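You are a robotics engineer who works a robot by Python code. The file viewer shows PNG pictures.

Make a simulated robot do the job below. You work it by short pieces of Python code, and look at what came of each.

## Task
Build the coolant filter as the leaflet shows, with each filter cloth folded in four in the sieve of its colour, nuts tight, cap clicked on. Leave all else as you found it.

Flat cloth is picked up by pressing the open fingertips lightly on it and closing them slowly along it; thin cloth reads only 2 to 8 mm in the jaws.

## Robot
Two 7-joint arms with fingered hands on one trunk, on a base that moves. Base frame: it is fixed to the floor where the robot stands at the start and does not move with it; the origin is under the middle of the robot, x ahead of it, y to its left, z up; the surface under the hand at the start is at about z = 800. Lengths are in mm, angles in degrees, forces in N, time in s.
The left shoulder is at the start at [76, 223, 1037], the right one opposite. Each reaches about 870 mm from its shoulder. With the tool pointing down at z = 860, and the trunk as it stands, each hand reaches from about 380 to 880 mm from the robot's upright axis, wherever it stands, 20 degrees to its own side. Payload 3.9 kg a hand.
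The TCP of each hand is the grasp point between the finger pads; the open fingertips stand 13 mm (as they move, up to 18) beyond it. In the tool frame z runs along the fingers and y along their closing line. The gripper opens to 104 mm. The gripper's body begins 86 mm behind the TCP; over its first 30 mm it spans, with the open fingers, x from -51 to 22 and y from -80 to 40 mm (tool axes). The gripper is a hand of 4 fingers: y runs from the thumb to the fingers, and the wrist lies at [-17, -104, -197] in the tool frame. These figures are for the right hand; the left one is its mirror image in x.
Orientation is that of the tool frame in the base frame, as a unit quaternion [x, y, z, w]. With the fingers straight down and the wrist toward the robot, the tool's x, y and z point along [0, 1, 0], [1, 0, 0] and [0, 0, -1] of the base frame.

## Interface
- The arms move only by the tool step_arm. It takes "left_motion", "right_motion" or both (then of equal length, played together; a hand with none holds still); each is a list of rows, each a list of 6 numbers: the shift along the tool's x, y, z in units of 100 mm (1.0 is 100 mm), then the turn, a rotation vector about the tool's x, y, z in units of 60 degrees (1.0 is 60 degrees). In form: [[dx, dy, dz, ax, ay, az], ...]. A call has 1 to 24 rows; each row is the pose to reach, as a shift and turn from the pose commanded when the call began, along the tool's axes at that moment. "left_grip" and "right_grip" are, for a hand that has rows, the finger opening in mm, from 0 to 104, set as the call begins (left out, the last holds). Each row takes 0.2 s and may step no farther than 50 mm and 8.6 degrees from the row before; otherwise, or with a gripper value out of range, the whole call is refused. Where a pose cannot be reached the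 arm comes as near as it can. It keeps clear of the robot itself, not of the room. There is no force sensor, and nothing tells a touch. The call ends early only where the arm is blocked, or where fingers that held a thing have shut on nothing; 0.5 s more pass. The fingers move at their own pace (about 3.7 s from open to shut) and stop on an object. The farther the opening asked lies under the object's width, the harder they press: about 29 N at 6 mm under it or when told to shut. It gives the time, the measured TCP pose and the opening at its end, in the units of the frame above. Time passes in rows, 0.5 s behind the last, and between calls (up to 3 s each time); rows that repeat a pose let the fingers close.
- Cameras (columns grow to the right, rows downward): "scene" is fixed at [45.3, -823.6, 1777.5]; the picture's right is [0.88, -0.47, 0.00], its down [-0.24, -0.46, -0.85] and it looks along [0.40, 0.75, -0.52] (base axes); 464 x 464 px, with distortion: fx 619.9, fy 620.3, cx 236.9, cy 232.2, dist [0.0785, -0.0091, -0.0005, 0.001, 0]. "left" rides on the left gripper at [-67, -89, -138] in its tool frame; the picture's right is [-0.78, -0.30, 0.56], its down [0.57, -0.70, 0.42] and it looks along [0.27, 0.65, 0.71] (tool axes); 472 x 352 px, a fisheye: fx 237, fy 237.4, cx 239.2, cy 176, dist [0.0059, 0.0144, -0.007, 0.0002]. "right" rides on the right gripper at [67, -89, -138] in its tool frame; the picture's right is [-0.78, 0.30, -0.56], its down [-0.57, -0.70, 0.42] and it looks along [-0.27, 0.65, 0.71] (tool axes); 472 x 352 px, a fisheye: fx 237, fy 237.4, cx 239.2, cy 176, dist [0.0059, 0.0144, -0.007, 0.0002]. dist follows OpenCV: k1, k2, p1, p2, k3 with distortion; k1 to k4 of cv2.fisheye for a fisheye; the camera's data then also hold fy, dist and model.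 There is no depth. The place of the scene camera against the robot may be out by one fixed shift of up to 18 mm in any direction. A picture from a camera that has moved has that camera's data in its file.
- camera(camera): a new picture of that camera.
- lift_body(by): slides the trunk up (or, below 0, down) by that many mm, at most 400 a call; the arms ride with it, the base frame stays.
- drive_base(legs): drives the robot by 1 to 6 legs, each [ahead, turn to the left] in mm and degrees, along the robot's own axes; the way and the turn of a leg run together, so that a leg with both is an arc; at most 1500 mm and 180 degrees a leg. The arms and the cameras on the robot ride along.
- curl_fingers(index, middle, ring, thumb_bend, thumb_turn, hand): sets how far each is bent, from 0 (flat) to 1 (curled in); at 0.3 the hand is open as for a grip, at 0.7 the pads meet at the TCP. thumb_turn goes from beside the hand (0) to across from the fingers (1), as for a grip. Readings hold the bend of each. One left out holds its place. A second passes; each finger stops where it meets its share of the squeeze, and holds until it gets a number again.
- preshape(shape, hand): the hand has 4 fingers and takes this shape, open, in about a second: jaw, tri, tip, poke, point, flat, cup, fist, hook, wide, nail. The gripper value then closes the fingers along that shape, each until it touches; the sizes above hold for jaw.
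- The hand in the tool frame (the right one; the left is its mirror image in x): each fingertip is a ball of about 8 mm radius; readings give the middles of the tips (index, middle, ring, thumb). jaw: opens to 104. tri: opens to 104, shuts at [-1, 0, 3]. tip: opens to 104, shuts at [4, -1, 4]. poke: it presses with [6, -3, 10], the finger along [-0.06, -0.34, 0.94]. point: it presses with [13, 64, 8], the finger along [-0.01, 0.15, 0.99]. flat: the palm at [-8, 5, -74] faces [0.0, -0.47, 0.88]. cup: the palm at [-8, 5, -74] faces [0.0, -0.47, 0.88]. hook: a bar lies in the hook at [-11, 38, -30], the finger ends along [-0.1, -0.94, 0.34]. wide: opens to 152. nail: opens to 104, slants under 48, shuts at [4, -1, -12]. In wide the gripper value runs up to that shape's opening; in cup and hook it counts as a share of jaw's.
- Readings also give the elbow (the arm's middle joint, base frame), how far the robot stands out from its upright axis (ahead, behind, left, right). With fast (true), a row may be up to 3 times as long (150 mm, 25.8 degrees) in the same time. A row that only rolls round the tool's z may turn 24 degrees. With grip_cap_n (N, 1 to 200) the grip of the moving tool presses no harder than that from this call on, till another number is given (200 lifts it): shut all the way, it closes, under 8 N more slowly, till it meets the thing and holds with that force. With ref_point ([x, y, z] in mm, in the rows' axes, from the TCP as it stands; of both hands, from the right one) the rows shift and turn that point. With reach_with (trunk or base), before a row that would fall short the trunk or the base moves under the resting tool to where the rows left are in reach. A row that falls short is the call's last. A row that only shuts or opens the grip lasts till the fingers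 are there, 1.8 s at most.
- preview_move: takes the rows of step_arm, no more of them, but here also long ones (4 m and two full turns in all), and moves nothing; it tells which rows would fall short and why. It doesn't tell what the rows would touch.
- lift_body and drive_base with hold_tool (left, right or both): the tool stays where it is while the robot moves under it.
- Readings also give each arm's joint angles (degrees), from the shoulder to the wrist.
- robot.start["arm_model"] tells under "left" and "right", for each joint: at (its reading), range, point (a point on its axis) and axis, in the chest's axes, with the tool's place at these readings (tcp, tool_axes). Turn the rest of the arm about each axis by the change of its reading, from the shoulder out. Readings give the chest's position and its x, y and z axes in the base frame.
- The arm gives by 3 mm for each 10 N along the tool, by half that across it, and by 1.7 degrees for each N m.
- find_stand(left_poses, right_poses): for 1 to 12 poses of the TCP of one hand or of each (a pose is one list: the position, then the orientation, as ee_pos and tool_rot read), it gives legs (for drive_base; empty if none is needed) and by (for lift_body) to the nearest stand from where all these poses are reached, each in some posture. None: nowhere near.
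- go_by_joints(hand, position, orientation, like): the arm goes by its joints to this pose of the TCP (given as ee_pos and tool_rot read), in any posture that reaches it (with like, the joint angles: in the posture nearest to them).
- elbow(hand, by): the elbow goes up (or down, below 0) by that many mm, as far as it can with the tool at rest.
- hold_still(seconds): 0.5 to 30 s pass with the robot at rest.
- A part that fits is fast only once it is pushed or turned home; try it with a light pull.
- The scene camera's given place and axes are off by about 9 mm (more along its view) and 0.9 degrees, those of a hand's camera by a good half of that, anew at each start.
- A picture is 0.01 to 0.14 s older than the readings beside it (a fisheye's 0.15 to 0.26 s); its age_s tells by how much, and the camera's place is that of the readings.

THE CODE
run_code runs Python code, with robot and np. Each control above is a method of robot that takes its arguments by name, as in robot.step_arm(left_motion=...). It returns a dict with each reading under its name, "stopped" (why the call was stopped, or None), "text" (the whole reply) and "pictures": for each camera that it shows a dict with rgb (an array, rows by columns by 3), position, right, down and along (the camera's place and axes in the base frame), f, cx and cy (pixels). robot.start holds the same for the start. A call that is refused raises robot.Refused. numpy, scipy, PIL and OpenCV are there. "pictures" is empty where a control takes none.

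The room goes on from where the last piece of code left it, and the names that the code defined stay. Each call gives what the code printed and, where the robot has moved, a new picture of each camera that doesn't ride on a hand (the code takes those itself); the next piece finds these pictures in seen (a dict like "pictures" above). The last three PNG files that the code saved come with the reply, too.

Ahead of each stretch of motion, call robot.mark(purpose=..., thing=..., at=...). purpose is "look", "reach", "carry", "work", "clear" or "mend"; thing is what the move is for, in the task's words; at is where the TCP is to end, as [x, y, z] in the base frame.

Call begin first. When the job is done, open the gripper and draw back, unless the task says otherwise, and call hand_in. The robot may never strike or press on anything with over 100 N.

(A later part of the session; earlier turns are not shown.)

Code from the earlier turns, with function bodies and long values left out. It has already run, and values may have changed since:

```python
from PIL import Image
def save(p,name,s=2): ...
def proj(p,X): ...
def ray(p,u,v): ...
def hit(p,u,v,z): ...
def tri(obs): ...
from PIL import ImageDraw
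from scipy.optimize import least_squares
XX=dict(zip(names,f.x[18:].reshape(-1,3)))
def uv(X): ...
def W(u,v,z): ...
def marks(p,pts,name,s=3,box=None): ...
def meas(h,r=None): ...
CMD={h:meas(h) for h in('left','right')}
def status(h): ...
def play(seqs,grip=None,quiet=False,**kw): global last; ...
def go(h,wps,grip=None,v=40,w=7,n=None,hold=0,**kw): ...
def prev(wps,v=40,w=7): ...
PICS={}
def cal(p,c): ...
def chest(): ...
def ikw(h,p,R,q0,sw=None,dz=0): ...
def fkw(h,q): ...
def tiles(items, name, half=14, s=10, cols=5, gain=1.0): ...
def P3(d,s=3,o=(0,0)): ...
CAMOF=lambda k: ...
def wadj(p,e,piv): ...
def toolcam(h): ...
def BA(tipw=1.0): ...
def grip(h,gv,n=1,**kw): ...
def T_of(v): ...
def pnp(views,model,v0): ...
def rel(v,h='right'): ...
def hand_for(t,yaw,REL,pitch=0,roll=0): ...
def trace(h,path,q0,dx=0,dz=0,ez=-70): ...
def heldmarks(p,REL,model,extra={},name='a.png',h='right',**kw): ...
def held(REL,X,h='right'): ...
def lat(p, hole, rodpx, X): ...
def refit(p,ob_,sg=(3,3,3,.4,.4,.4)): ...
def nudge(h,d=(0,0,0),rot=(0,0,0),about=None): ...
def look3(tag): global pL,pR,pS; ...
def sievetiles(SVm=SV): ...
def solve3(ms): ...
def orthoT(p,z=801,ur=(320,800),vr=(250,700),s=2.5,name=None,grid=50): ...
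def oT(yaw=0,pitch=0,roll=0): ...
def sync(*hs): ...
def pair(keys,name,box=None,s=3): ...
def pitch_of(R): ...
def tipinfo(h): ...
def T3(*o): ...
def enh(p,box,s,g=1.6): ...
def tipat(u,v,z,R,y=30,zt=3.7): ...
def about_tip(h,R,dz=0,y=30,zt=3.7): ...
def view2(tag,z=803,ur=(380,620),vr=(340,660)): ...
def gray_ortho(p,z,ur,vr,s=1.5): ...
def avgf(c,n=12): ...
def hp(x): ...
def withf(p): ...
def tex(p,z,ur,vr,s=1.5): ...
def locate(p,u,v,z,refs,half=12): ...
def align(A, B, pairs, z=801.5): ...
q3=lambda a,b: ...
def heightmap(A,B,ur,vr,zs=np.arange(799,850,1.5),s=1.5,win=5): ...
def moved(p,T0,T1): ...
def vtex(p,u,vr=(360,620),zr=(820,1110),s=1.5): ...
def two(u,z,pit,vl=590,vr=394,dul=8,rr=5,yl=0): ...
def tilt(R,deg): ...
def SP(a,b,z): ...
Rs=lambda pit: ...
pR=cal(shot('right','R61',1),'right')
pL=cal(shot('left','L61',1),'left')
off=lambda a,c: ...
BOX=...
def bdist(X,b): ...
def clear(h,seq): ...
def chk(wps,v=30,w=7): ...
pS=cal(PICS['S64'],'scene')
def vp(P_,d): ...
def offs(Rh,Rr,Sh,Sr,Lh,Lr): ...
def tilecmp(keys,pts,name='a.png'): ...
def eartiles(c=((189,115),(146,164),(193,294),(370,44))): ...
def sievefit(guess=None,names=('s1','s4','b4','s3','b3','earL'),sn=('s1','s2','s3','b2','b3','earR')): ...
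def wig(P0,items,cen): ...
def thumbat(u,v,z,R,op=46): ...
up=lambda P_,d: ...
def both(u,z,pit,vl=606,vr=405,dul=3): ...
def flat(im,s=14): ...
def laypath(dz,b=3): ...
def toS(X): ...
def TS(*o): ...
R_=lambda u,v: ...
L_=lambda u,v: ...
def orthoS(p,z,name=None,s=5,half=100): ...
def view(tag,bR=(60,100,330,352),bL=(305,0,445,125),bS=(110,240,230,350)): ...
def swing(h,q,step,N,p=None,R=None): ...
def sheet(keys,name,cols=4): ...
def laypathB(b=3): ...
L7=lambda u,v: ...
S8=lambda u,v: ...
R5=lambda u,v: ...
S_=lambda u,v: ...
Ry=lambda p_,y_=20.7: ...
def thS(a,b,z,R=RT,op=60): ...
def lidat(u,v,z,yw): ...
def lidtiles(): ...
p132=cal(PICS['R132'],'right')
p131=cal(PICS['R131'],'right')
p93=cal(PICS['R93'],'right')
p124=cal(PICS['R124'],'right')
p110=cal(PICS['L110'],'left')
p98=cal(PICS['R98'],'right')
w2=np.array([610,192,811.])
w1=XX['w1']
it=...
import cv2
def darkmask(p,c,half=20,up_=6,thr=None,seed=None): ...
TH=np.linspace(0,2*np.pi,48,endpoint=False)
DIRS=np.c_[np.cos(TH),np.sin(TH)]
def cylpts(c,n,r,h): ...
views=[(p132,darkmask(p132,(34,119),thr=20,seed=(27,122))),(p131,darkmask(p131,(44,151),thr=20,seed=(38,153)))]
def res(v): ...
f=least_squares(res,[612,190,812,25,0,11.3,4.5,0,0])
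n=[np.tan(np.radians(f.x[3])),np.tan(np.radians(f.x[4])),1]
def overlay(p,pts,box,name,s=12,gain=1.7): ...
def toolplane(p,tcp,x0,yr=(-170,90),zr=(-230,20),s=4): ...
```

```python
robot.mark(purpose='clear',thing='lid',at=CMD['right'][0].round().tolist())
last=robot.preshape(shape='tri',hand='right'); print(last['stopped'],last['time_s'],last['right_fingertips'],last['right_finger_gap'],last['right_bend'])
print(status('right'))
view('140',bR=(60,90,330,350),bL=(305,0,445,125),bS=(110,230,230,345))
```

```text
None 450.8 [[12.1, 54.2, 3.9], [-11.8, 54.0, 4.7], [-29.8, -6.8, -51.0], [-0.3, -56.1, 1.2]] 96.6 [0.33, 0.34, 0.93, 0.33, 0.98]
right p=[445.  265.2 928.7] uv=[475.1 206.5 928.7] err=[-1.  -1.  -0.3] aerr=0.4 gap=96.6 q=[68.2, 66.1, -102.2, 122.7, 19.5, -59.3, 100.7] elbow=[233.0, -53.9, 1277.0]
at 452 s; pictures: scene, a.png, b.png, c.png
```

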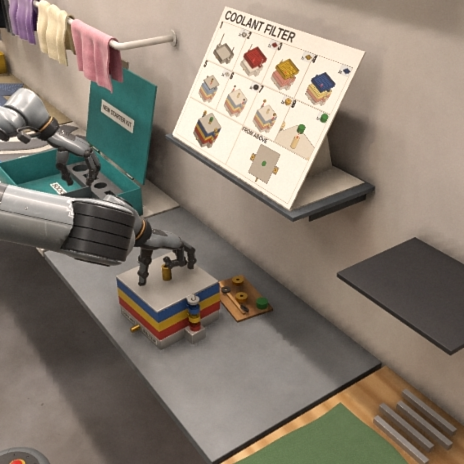

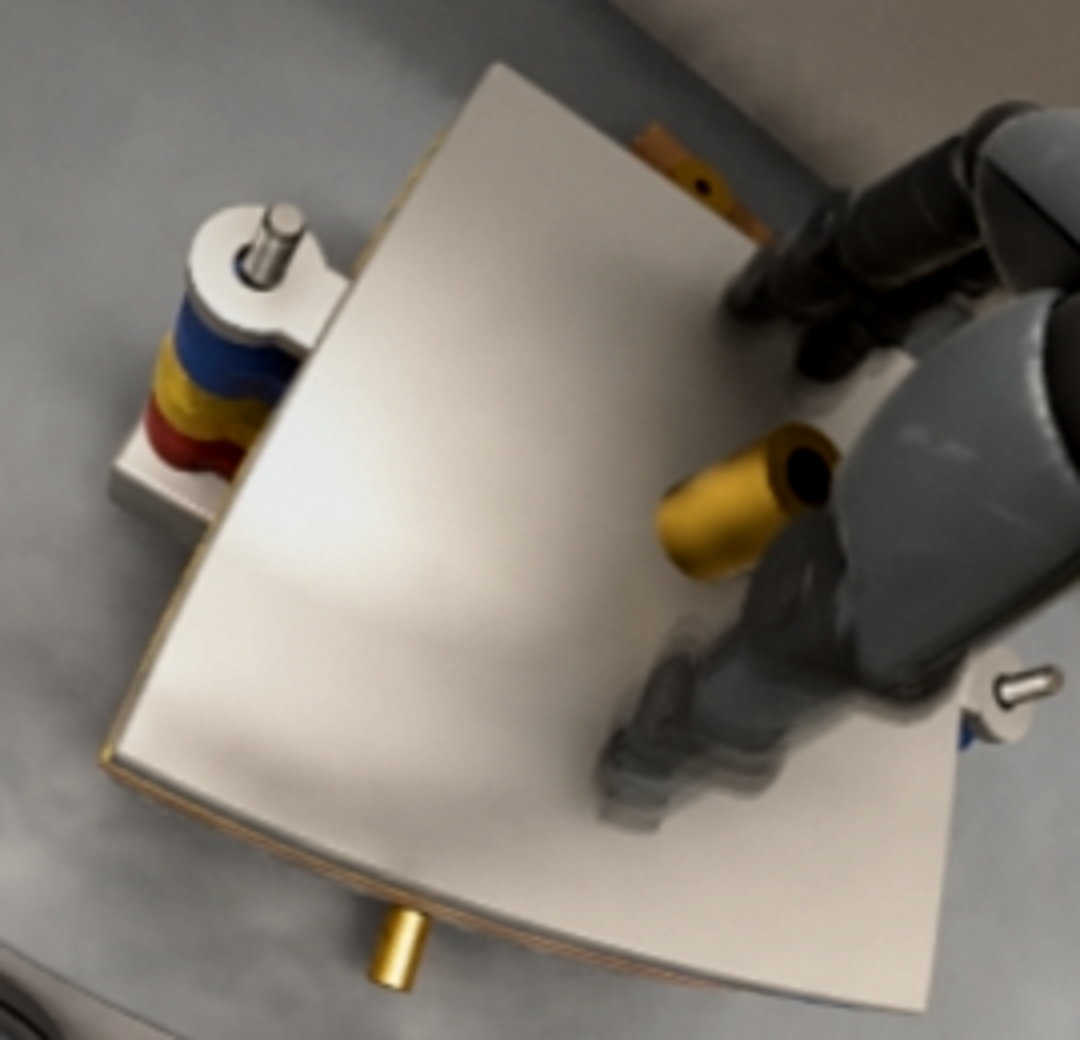

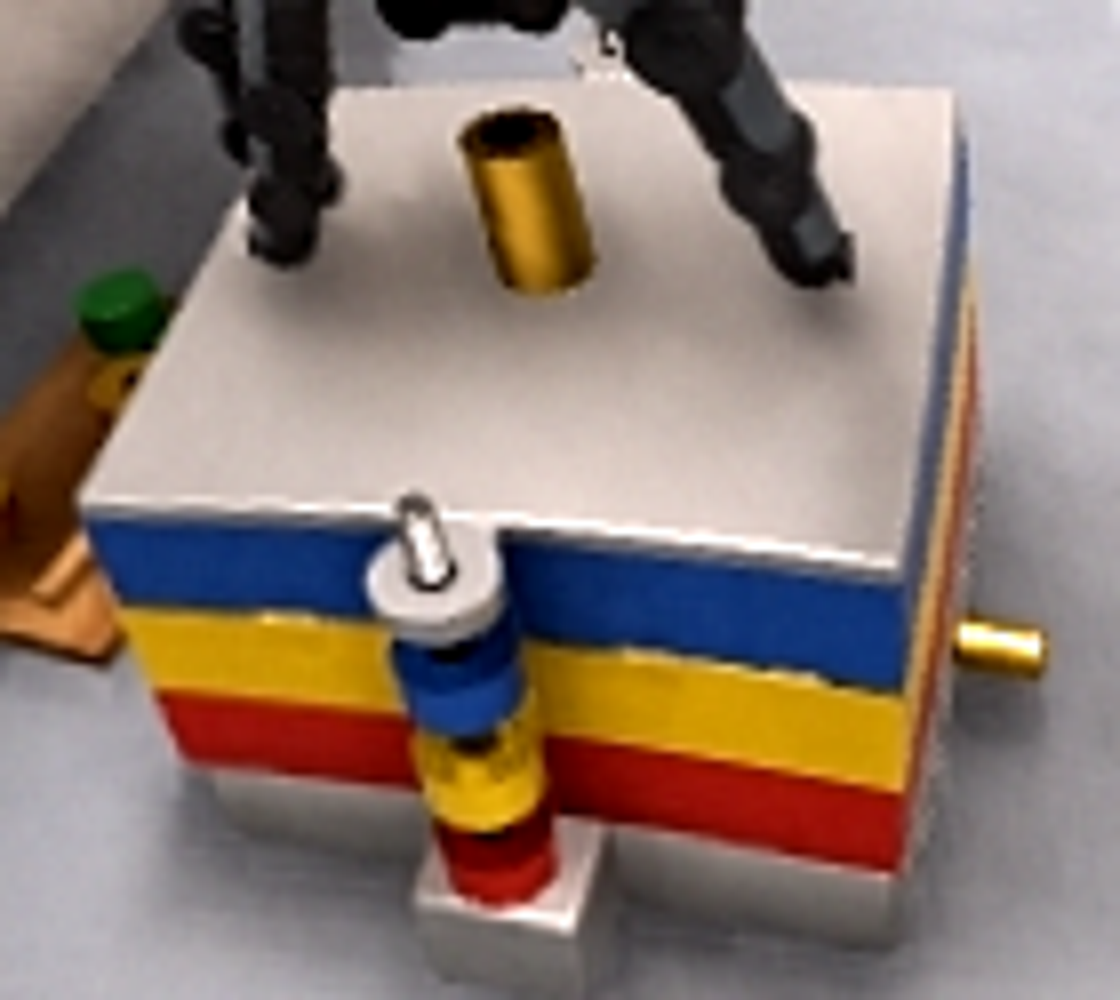

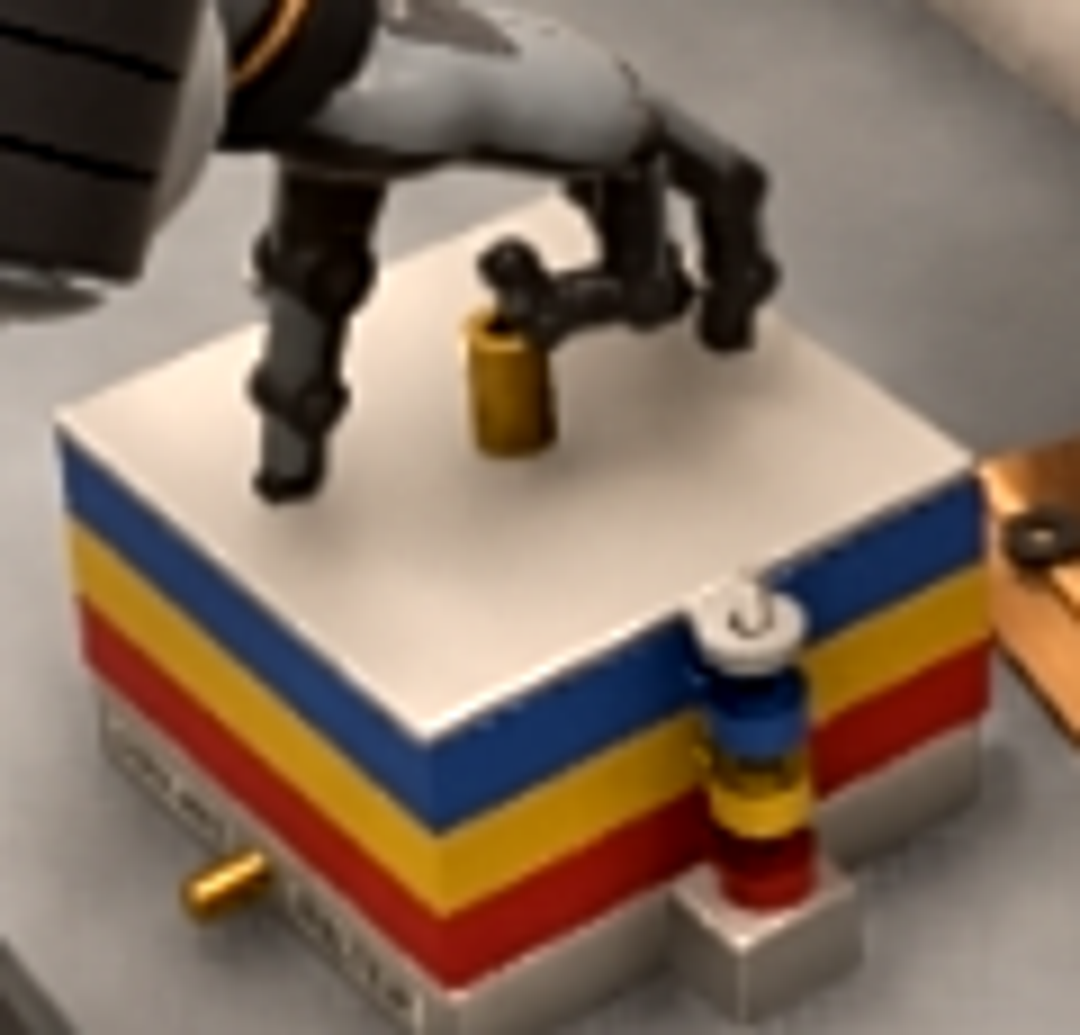

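```python
BOX['stack']=((385,565),(112,296),(801,912)); BOX['noz']=((468,488),(194,214),(900,946))
RW=oT(5,-3)
CW=np.array([-1.2,1.2,3.6])   # centre of a held disc in the tool frame
def tcp_for(X,R,c=CW): return (np.array(X,float)-R@c,R)
Gw=tcp_for(W(634,195.5,814.3),RW)
wps=[(W(482,205,968),oT(2,0)),(W(590,200,966),oT(4,-1)),(W(628,197,925),RW),up(Gw,55),up(Gw,26)]
chk({'right':wps},v=25,w=5)
robot.mark(purpose='reach',thing='washer',at=Gw[0].round().tolist())
go('right',wps,grip=27,v=20,w=5)
look3('141'); save(pR,'b.png',2)
print(last['right_fingertips'])
orthoT(pR,816,(580,720),(90,260),6,'a.png',10)
Image.fromarray(enh(pS,(150,220,280,340),8)).save('c.png')
```

```text
right close: {('thumbbase', 'stack'): 5, ('wrist', 'shelf'): 16}
13 rows; every row is in reach
right fingertips at the last pose, as now bent (base frame): [[655.0, 298.0, 837.0], [663.0, 276.0, 836.0], [604.0, 244.0, 898.0], [544.0, 261.0, 845.0]]
right p=[602.1 274.6 843. ] uv=[632.1 195.9 843. ] err=[-0.7 -0.8 -1. ] aerr=0.4 gap=27.2 q=[68.8, 41.6, -102.9, 73.9, 44.5, -32.5, 76.0] elbow=[283.0, 45.9, 1227.2]
[[9.3, 20.5, 3.9], [-10.7, 21.1, 2.9], [-30.2, -7.2, -54.0], [0.1, -23.1, 2.5]]
at 458 s; pictures: scene, b.png, a.png, c.png
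```

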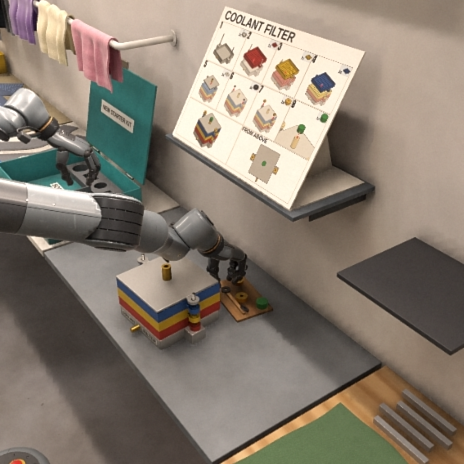

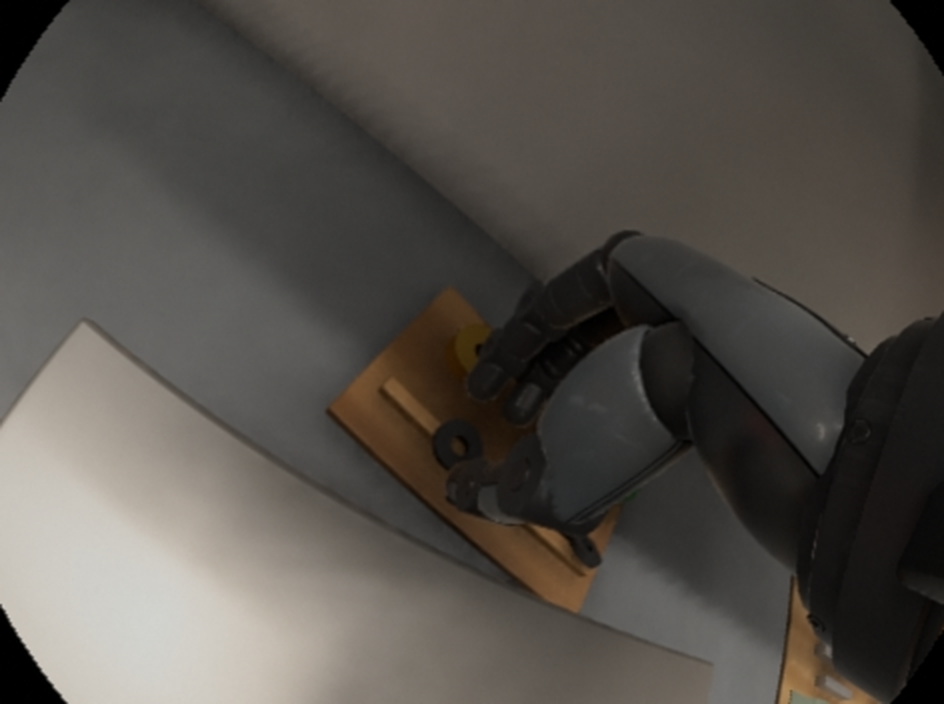

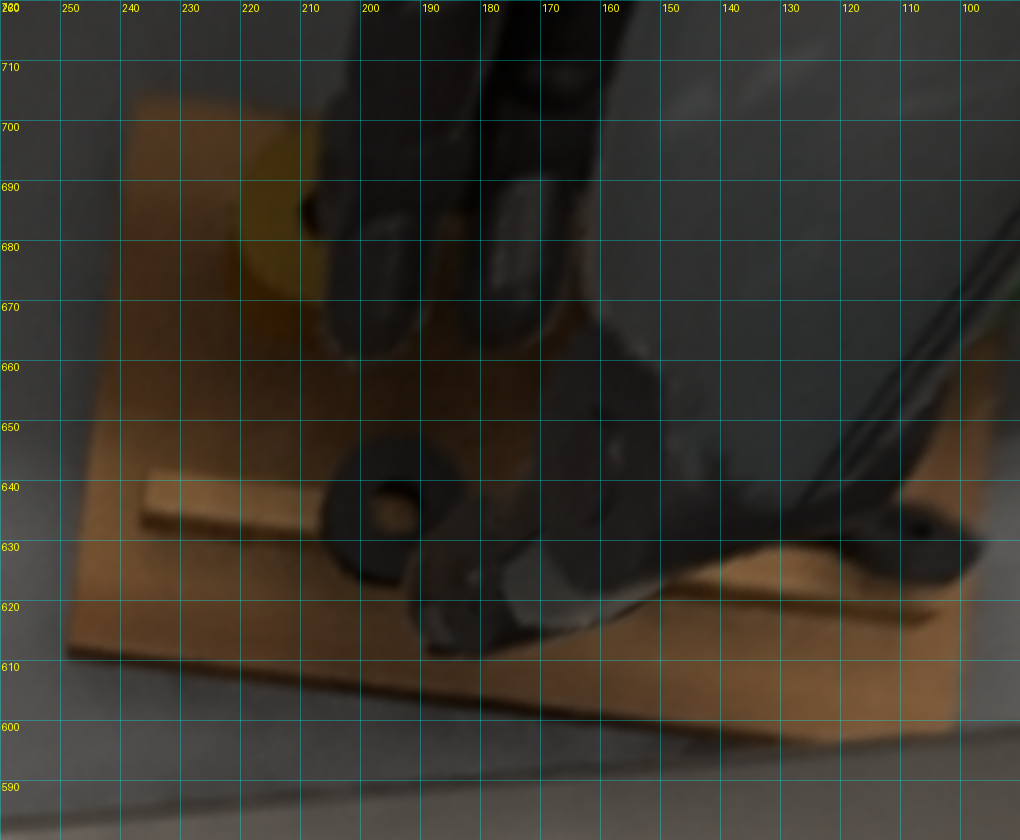

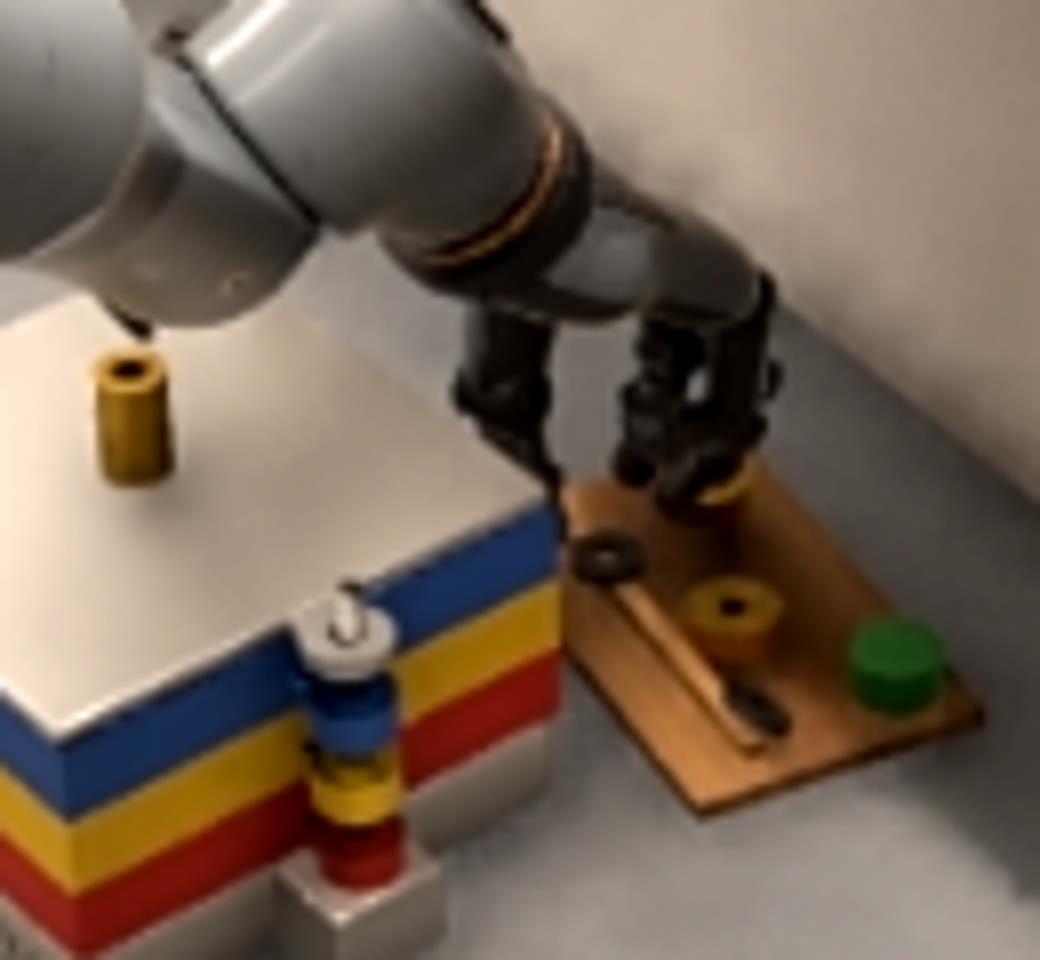

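```python
def ballring(p,X,r=8,n=36):
    w=np.array(X)-p['position']; w/=np.linalg.norm(w); e1=np.cross(w,[0,0,1]); e1/=np.linalg.norm(e1); e2=np.cross(w,e1); th=np.linspace(0,2*np.pi,n,endpoint=False)
    return X+r*(np.outer(np.cos(th),e1)+np.outer(np.sin(th),e2))
def tipsW(h='right'):
    t,R=meas(h); return np.array(last[h+'_fingertips'])@R.T+t
Xw=W(635.4,194.4,814.3)
pts=np.r_[np.concatenate([ballring(pR,x) for x in tipsW()[[0,1,3]]]),cylpts(Xw,[0,0,1],12,4)]
overlay(pR,pts,(205,170,285,265),'a.png',s=11,gain=2.6)
pts=np.r_[np.concatenate([ballring(pS,x,n=18) for x in tipsW()[[0,1,3]]]),cylpts(Xw,[0,0,1],12,4)[::2]]
overlay(pS,pts,(205,260,250,305),'b.png',s=20,gain=1.8)
```

```text
at 458 s; pictures: a.png, b.png
```

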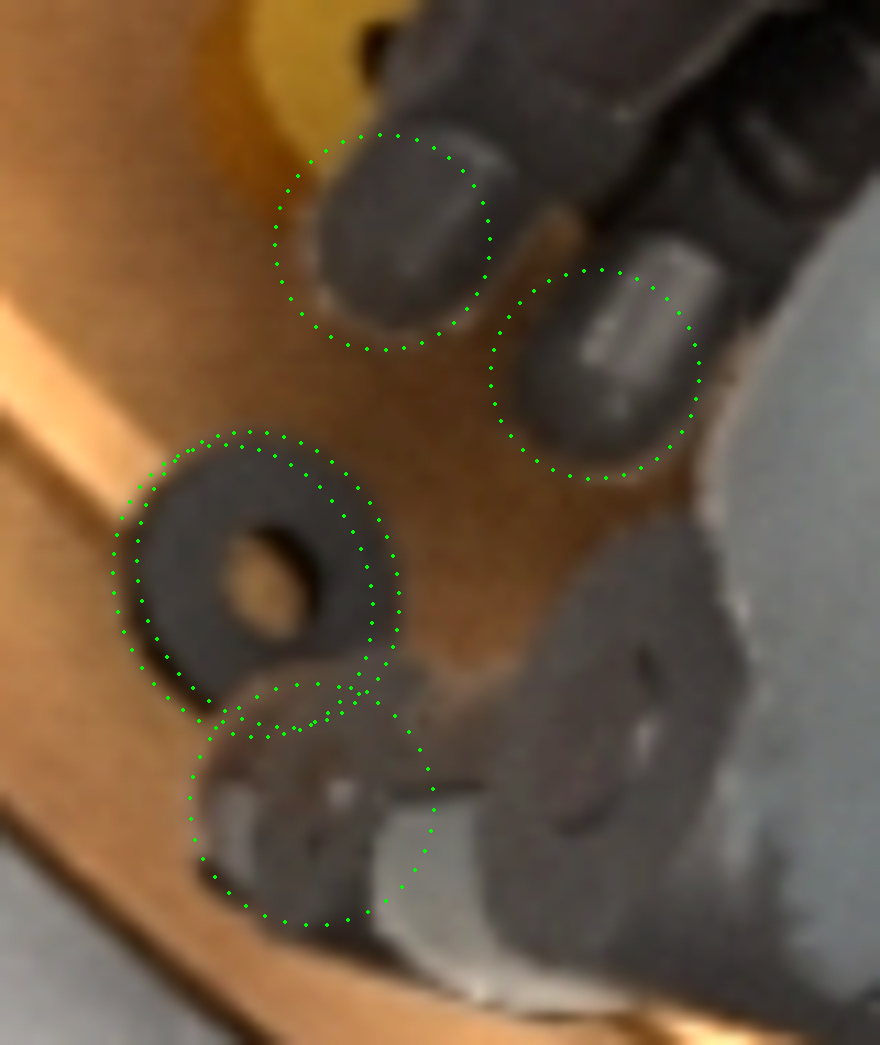

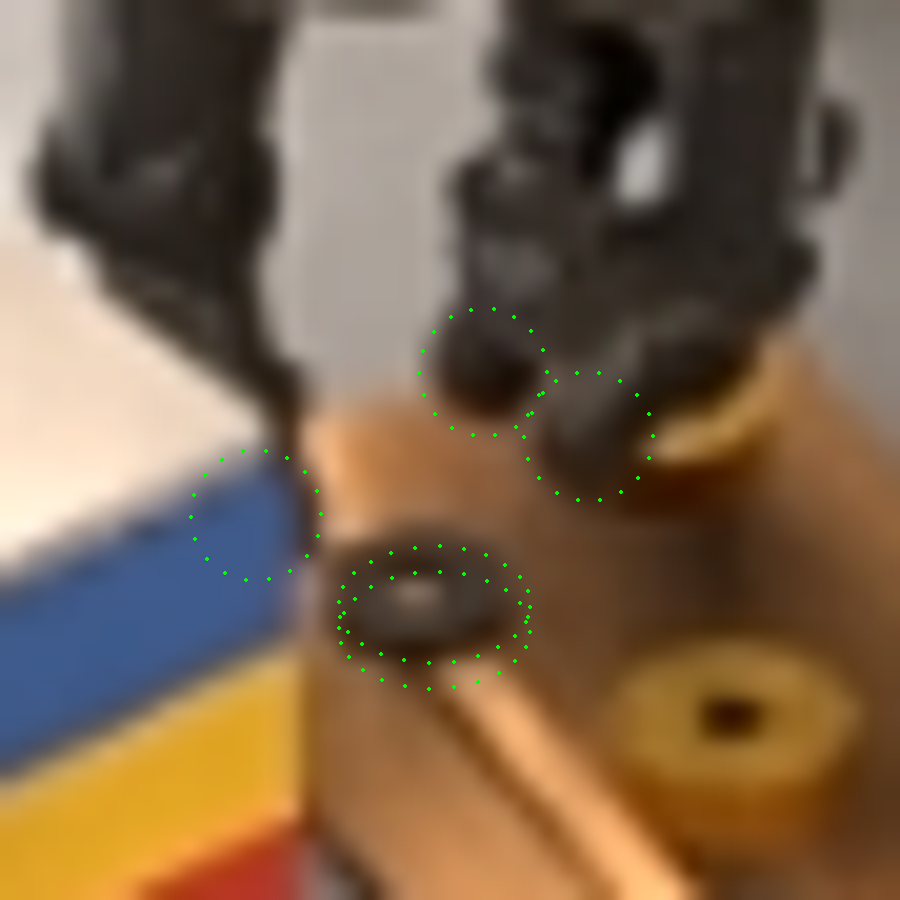

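```python
err=meas('right')[0]-CMD['right'][0]
Xw=W(635.1,194.6,814.8)
RW=oT(5,-2)
Gw=tcp_for(Xw,RW,np.array([-0.6,0.3,3.0])); Gw=(Gw[0]-err,Gw[1])
go('right',[up(Gw,12),up(Gw,4),Gw],v=7,w=3)
look3('142'); print([uv(x) for x in tipsW()[[0,1,3]]])
pts=np.r_[np.concatenate([ballring(pR,x) for x in tipsW()[[0,1,3]]]),cylpts(Xw,[0,0,1],11.6,4)]
overlay(pR,pts,(205,170,285,265),'a.png',s=11,gain=2.6)
Image.fromarray(enh(pS,(150,220,280,340),8)).save('c.png')
```

```text
right p=[604.5 274.6 819.7] uv=[634.5 195.6 819.7] err=[-1.1 -0.5  0.9] aerr=0.1 gap=26.5 q=[65.5, 38.8, -102.1, 68.8, 40.7, -30.0, 77.4] elbow=[279.0, 54.0, 1207.0]
[array([653.7, 206.1, 814.9]), array([656.3, 186.7, 816.1]), array([611.4, 193.7, 818. ])]
at 460 s; pictures: scene, a.png, c.png
```

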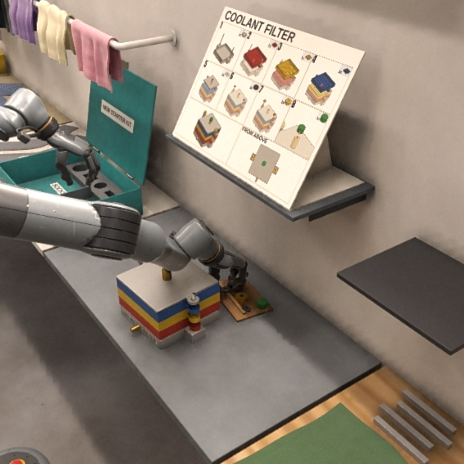

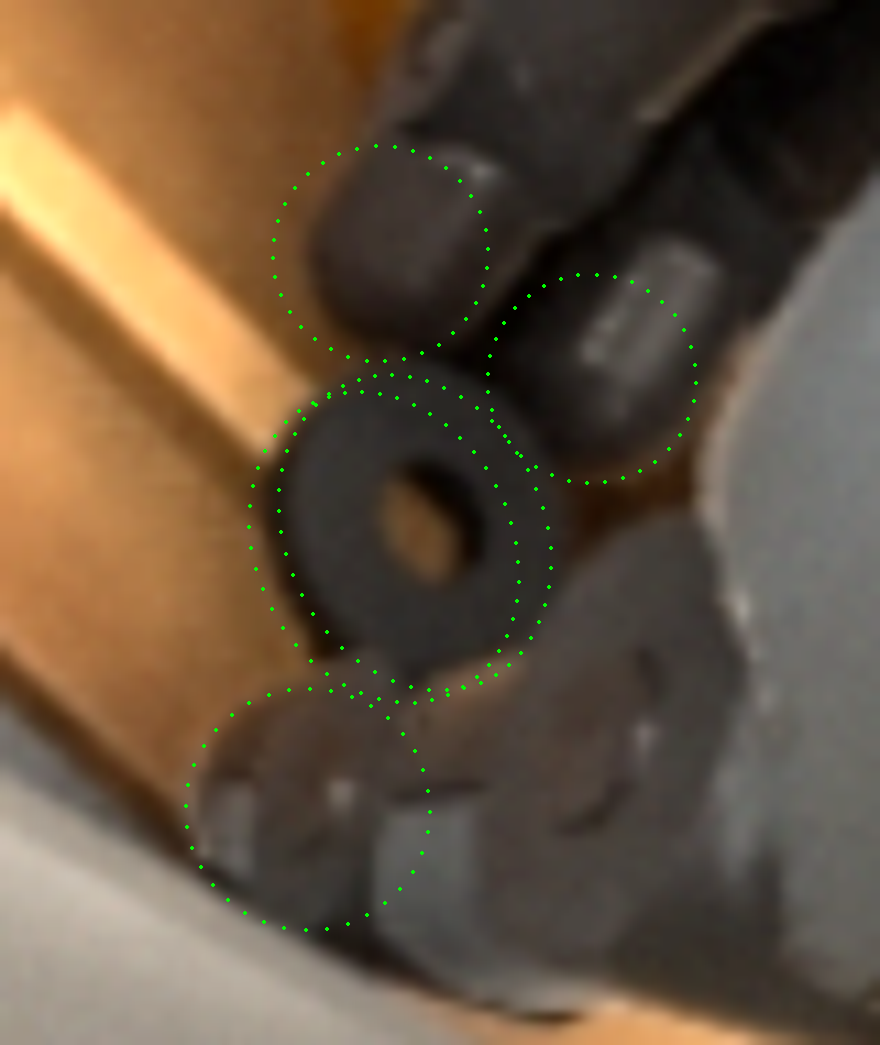

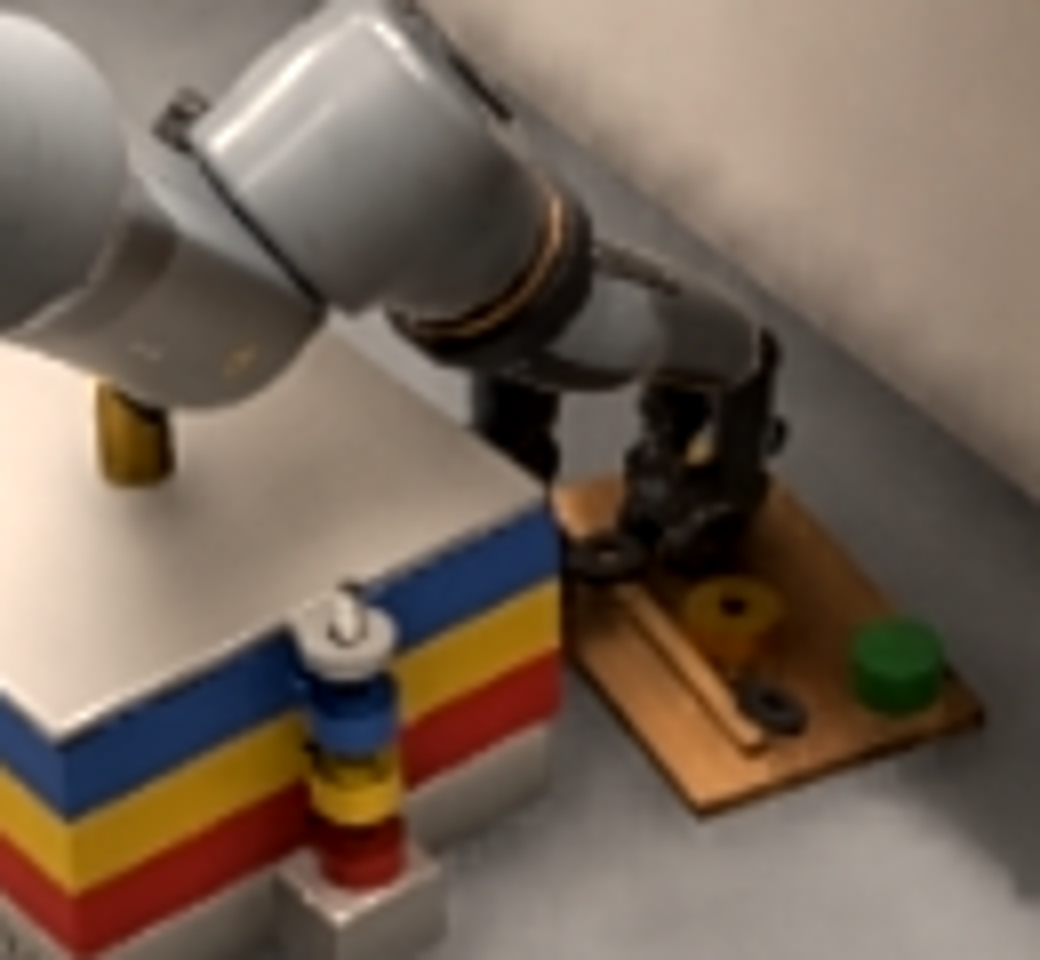

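```python
grip('right',0,5,grip_cap_n=12)
print(last['right_fingertips'])
G=CMD['right']
robot.mark(purpose='carry',thing='washer',at=[426,362,920])
go('right',[up(G,8),up(G,30)],v=8,w=3)
print(last['right_fingertips'])
look3('143'); save(pR,'b.png',2)
overlay(pR,np.concatenate([ballring(pR,x) for x in tipsW()[[0,1,3]]]),(205,170,285,265),'a.png',s=11,gain=2.6)
Image.fromarray(enh(pS,(205,260,280,335),13)).save('c.png')
```

```text
right p=[605.7 275.  820. ] uv=[635.7 195.8 820. ] err=[ 0.1 -0.1  1.2] aerr=0.2 gap=15.3 q=[65.5, 38.7, -102.1, 68.6, 40.9, -29.8, 77.2] elbow=[279.0, 55.0, 1207.1]
[[8.3, 14.5, 4.1], [-10.9, 15.6, 3.6], [-30.5, -6.3, -63.3], [0.1, -16.6, 3.0]]
right p=[605.4 274.3 848.4] uv=[635.3 195.2 848.4] err=[-0.2 -0.8 -0.4] aerr=0.3 gap=13.9 q=[68.1, 42.3, -101.2, 74.4, 42.9, -32.8, 75.9] elbow=[281.1, 42.9, 1225.9]
[[8.3, 14.5, 4.1], [-10.9, 15.6, 3.6], [-29.1, -5.0, -63.9], [0.3, -17.1, 2.8]]
at 463 s; pictures: scene, b.png, a.png, c.png
```

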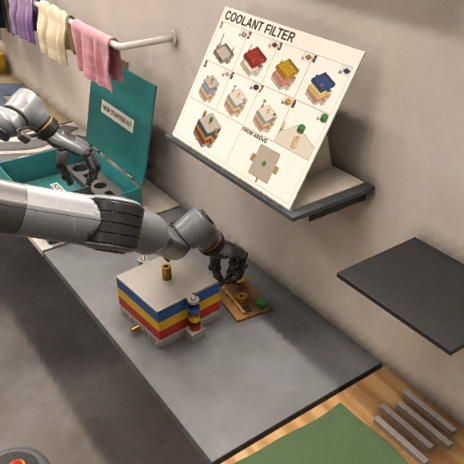

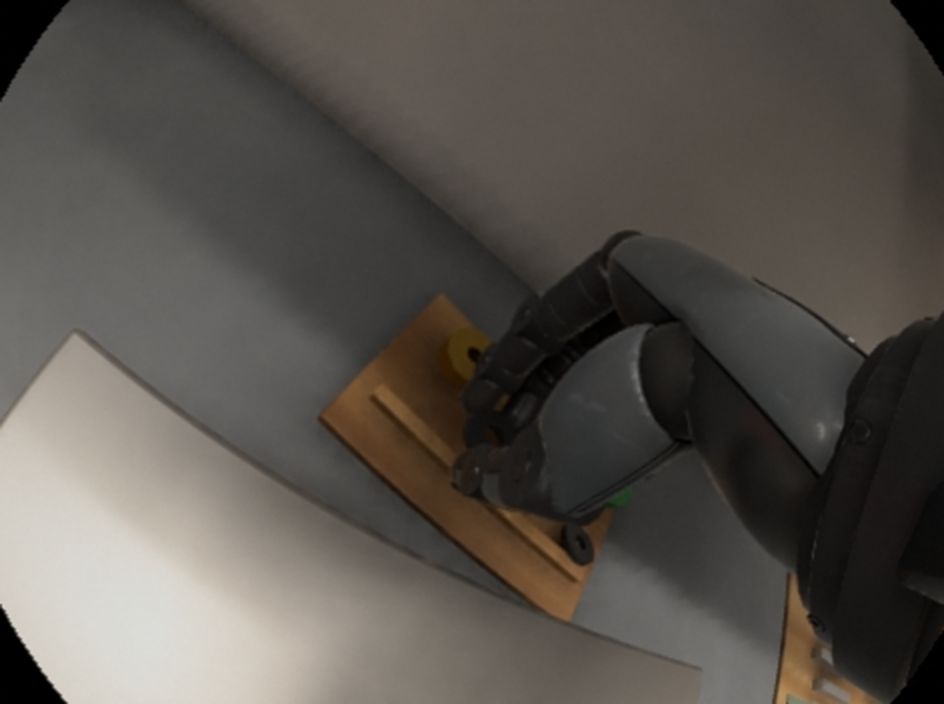

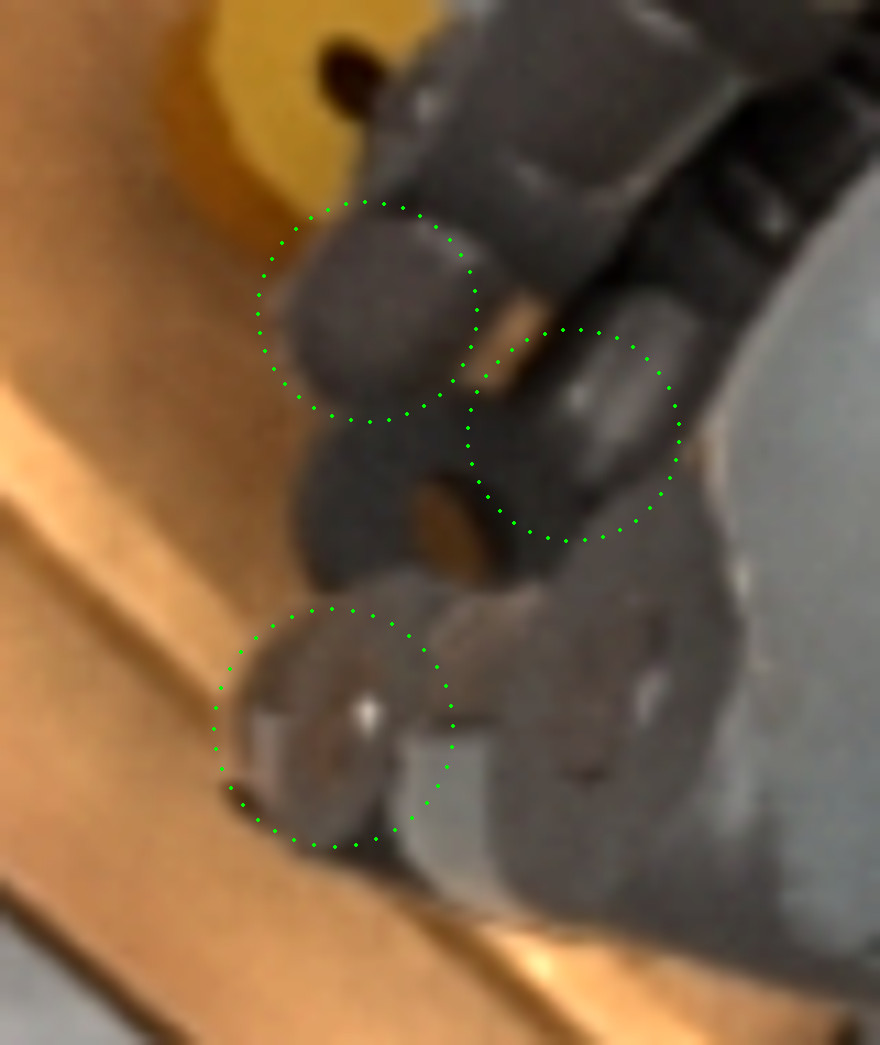

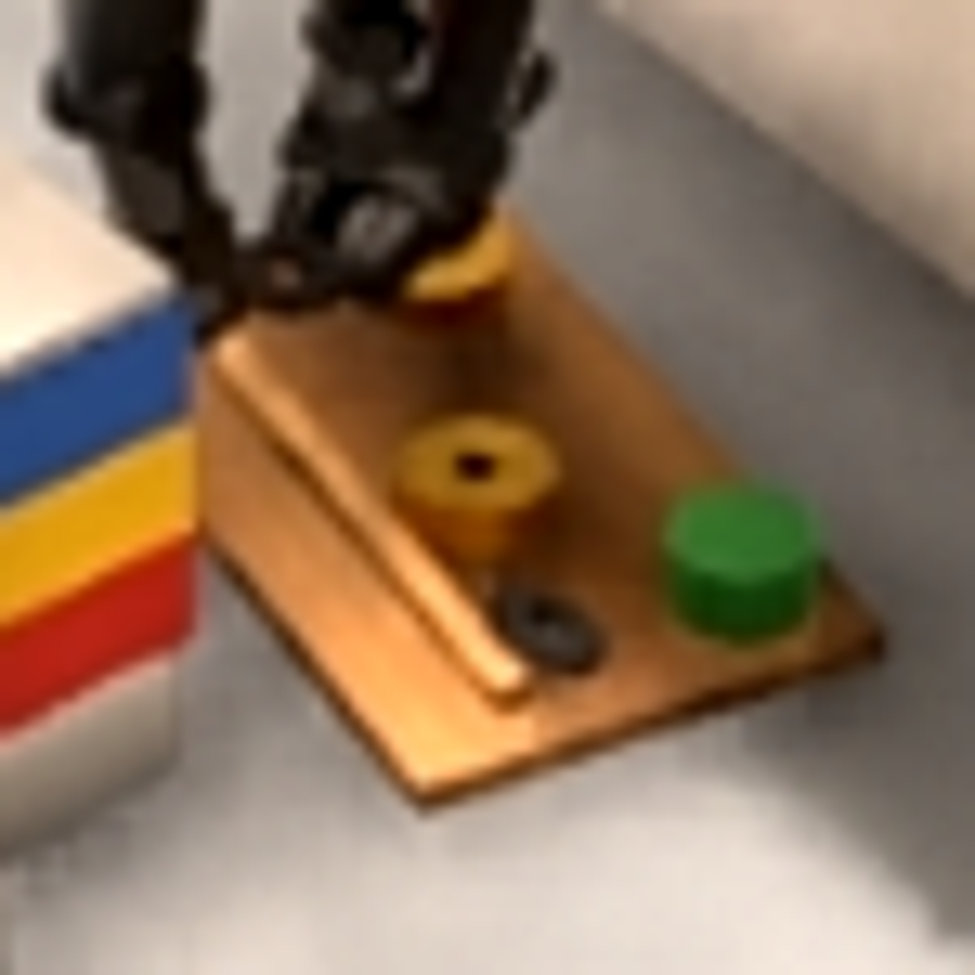

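```python
def hit_tool(p,u,v,zt):
    t,R=p['tcp']; o=R.T@(np.array(p['position'])-t); w=R.T@ray(p,u,v); return o+w*(zt-o[2])/w[2]
for zt in(0,1.5,3): print(hit_tool(pR,246.5,218.1,zt))
CWh=hit_tool(pR,246.5,218.1,1.3)+[0,0,2]
RW=oT(5,-2)
rL=XX['rLt'].copy(); rR=XX['rRt'].copy()
H=tcp_for(rL+[0,0,9],RW,CWh)
wps=[(W(632,198,905),RW),(W(600,225,955),RW),(W(520,290,962),RW),up(H,10),H]
chk({'right':wps},v=25,w=5)
go('right',wps,v=24,w=5)
look3('144')
def wview(hand='right',rod=None,half=24):
    t,R=meas(hand); X=t+R@CWh
    tiles([('R',pR,proj(pR,(X+rod)/2)[0]),('L',pL,proj(pL,(X+rod)/2)[0]),('S',pS,proj(pS,(X+rod)/2)[0])],'a.png',half=half,s=11,cols=3,gain=1.5)
    print('held',X.round(1),'rod',rod.round(1))
    for n,p in(('R',pR),('L',pL),('S',pS)): print(n,proj(p,X+[0,0,2])[0].round(1),proj(p,rod)[0].round(1))
wview(rod=rL)
```

```text
[-2.71643012 -0.11077043  0.        ]
[-3.48599944  0.92324185  1.5       ]
[-4.25556875  1.95725413  3.        ]
right close: {}
13 rows; every row is in reach
right fingertips at the last pose, as now bent (base frame): [[436.0, 375.0, 936.0], [442.0, 357.0, 936.0], [428.0, 335.0, 1005.0], [408.0, 361.0, 938.0]]
right p=[424.5 364.4 939.9] uv=[467.4 307.5 939.9] err=[-0.3 -0.9 -1.3] aerr=0.3 gap=13.9 q=[75.5, 52.3, -101.8, 119.6, 30.5, -62.5, 100.4] elbow=[276.9, 10.1, 1277.1]
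held [425.9 361.2 936.6] rod [426.2 362.2 928.9]
R [246.4 218.2] [238.9 220.3]
L [354.3  59.1] [355.4  64.6]
S [142.  250.4] [142.3 253.6]
at 466 s; pictures: scene, a.png
```

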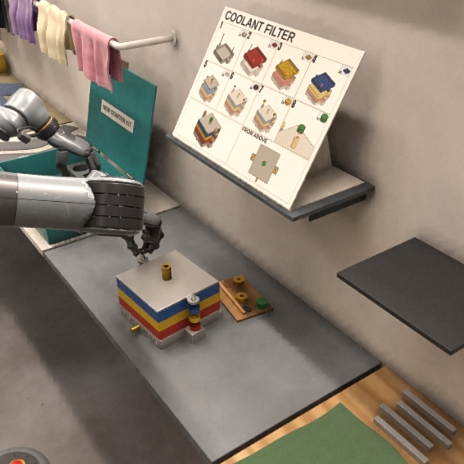

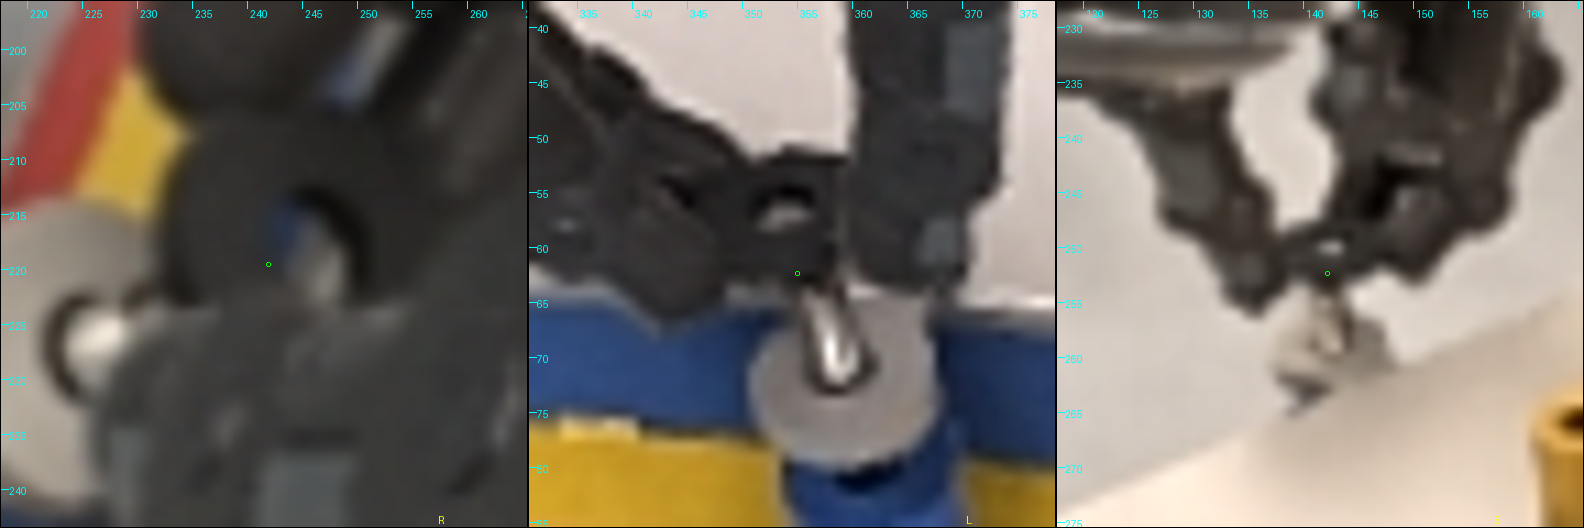

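```python
def off2(rod,items):
    A=[];b=[]
    for p,hole,rp,w in items:
        o,n=lat(p,hole,rp,rod); print(o,n); A.append(n*w); b.append(np.mean(o)*w)
    s=np.linalg.lstsq(np.array(A),np.array(b),rcond=None)[0]; print('off by',s.round(2)); return s
s=off2(rL,[(pR,(246.4,217.6),[(227.0,226.6)],1.5),(pL,(354.0,56.1),[(357.3,64.8),(358.7,71.1)],1),(pS,(142.5,249.7),[(142.2,254.8),(142.7,258.4)],0.5)])
print(tri([(pR,246.4,217.6),(pL,354.0,56.1),(pS,142.5,249.7)]))
print(hit(pR,226.8,226.9,914),hit(pR,246.4,217.6,938.6))
```

```text
[0.16] [0.441 0.898]
[0.96 0.37] [0.78  0.626]
[-1.89 -1.55] [-0.955  0.296]
off by [ 1.44 -0.57]
(array([426.2, 360.5, 941.1]), array([2.1, 1.8, 0.8]))
[422.76754863 362.85973013 914.        ] [426.2301634  361.51571921 938.6       ]
at 466 s; pictures: none, as the robot has not moved
```

```python
def thread(h,s,z0,z1,z2,r=0.6,n=7):
    cx_,cy_=-s[0],-s[1]
    items=[(cx_,cy_,z0/2,0),(cx_,cy_,z0,0)]
    for k in range(n):
        a=k*np.pi/2.5; items.append((cx_+r*np.cos(a),cy_+r*np.sin(a),z0+(z1-z0)*(k+1)/n,0))
    items+=[(cx_,cy_,z2,0)]
    return play({h:wig(CMD[h],items,CMD[h][0])})
thread('right',s,-5,-10,-11.5)
print(last['right_fingertips'])
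look3('145'); wview(rod=rL)
```

```text
right p=[423.1 364.7 929. ] uv=[466. 308. 929.] err=[-0.3 -1.2 -0.7] aerr=0.3 gap=13.9 q=[74.2, 51.4, -102.2, 118.5, 28.9, -62.1, 101.0] elbow=[277.2, 12.0, 1269.0]
[[8.3, 14.5, 4.1], [-10.9, 15.6, 3.6], [-29.1, -5.0, -63.9], [0.3, -17.1, 2.8]]
held [424.5 361.5 925.7] rod [426.2 362.2 928.9]
R [246.4 218.3] [247.7 215.8]
L [356.6  65.2] [355.2  64.6]
S [141.8 254.3] [142.3 253.6]
at 469 s; pictures: scene, a.png
```

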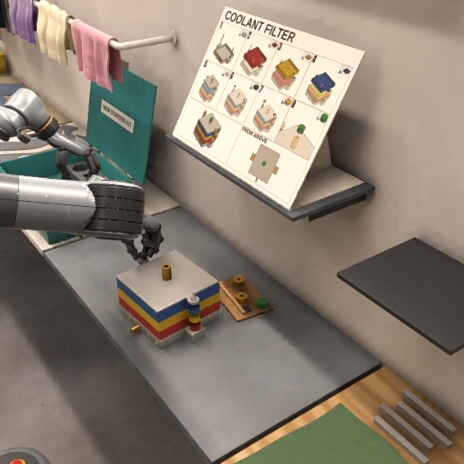

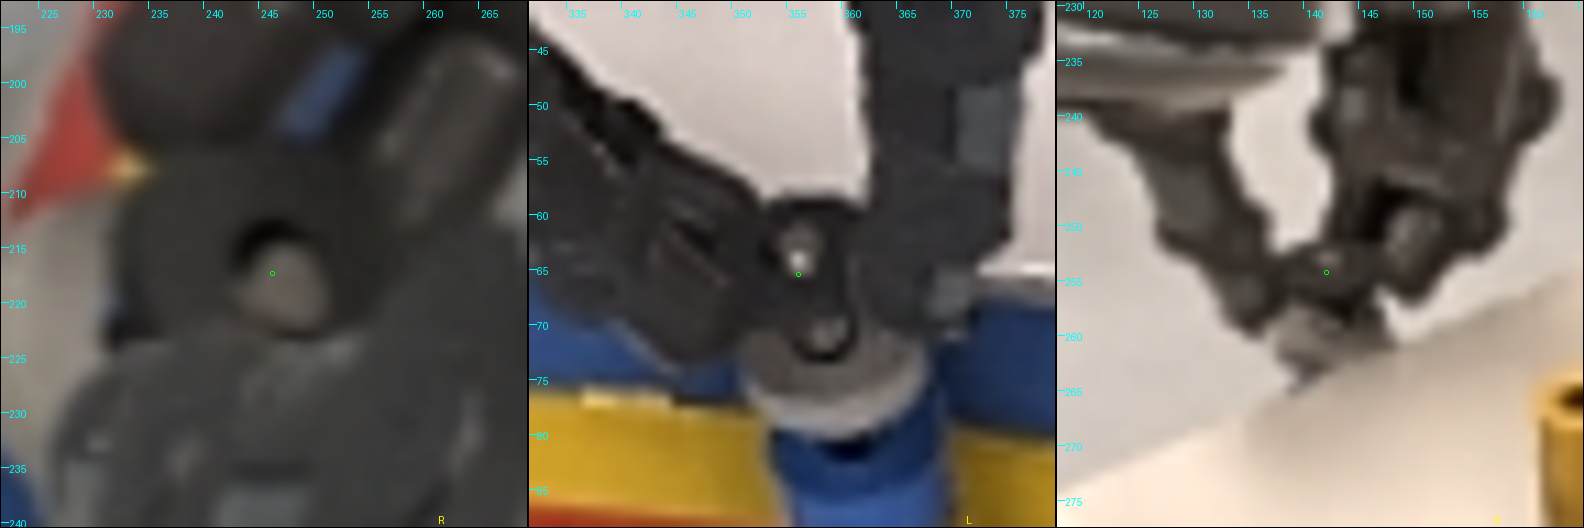

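```python
P0=CMD['right']
play({'right':[up(P0,-3),up(P0,-6),up(P0,-7.5)]})
robot.mark(purpose='clear',thing='washer',at=up(P0,25)[0].round().tolist())
P1=CMD['right']
play({'right':[P1]*6+[up(P1,d) for d in(4,14,28,36)]},{'right':28})
look3('146')
tiles([('R',pR,proj(pR,rL-[0,0,10])[0]),('L',pL,proj(pL,rL-[0,0,10])[0]),('S',pS,proj(pS,rL-[0,0,10])[0])],'a.png',half=24,s=11,cols=3,gain=1.4)
p143=cal(PICS['R143'],'right')
orthoT(p143,809,(590,700),(70,170),9,'b.png',10)
Image.fromarray(enh(pS,(225,280,280,330),18)).save('c.png')
```

```text
right p=[423.4 364.9 921.5] uv=[466.3 308.1 921.5] err=[ 0.  -1.  -0.7] aerr=0.2 gap=13.9 q=[73.3, 50.7, -102.4, 117.5, 27.9, -61.8, 101.2] elbow=[277.0, 13.1, 1264.1]
right p=[422.7 365.2 957.3] uv=[465.7 308.5 957.3] err=[-0.7 -0.7 -0.9] aerr=0.3 gap=27.9 q=[76.7, 53.4, -100.6, 121.6, 32.5, -63.6, 99.6] elbow=[276.0, 6.9, 1285.9]
at 473 s; pictures: scene, a.png, b.png, c.png
```

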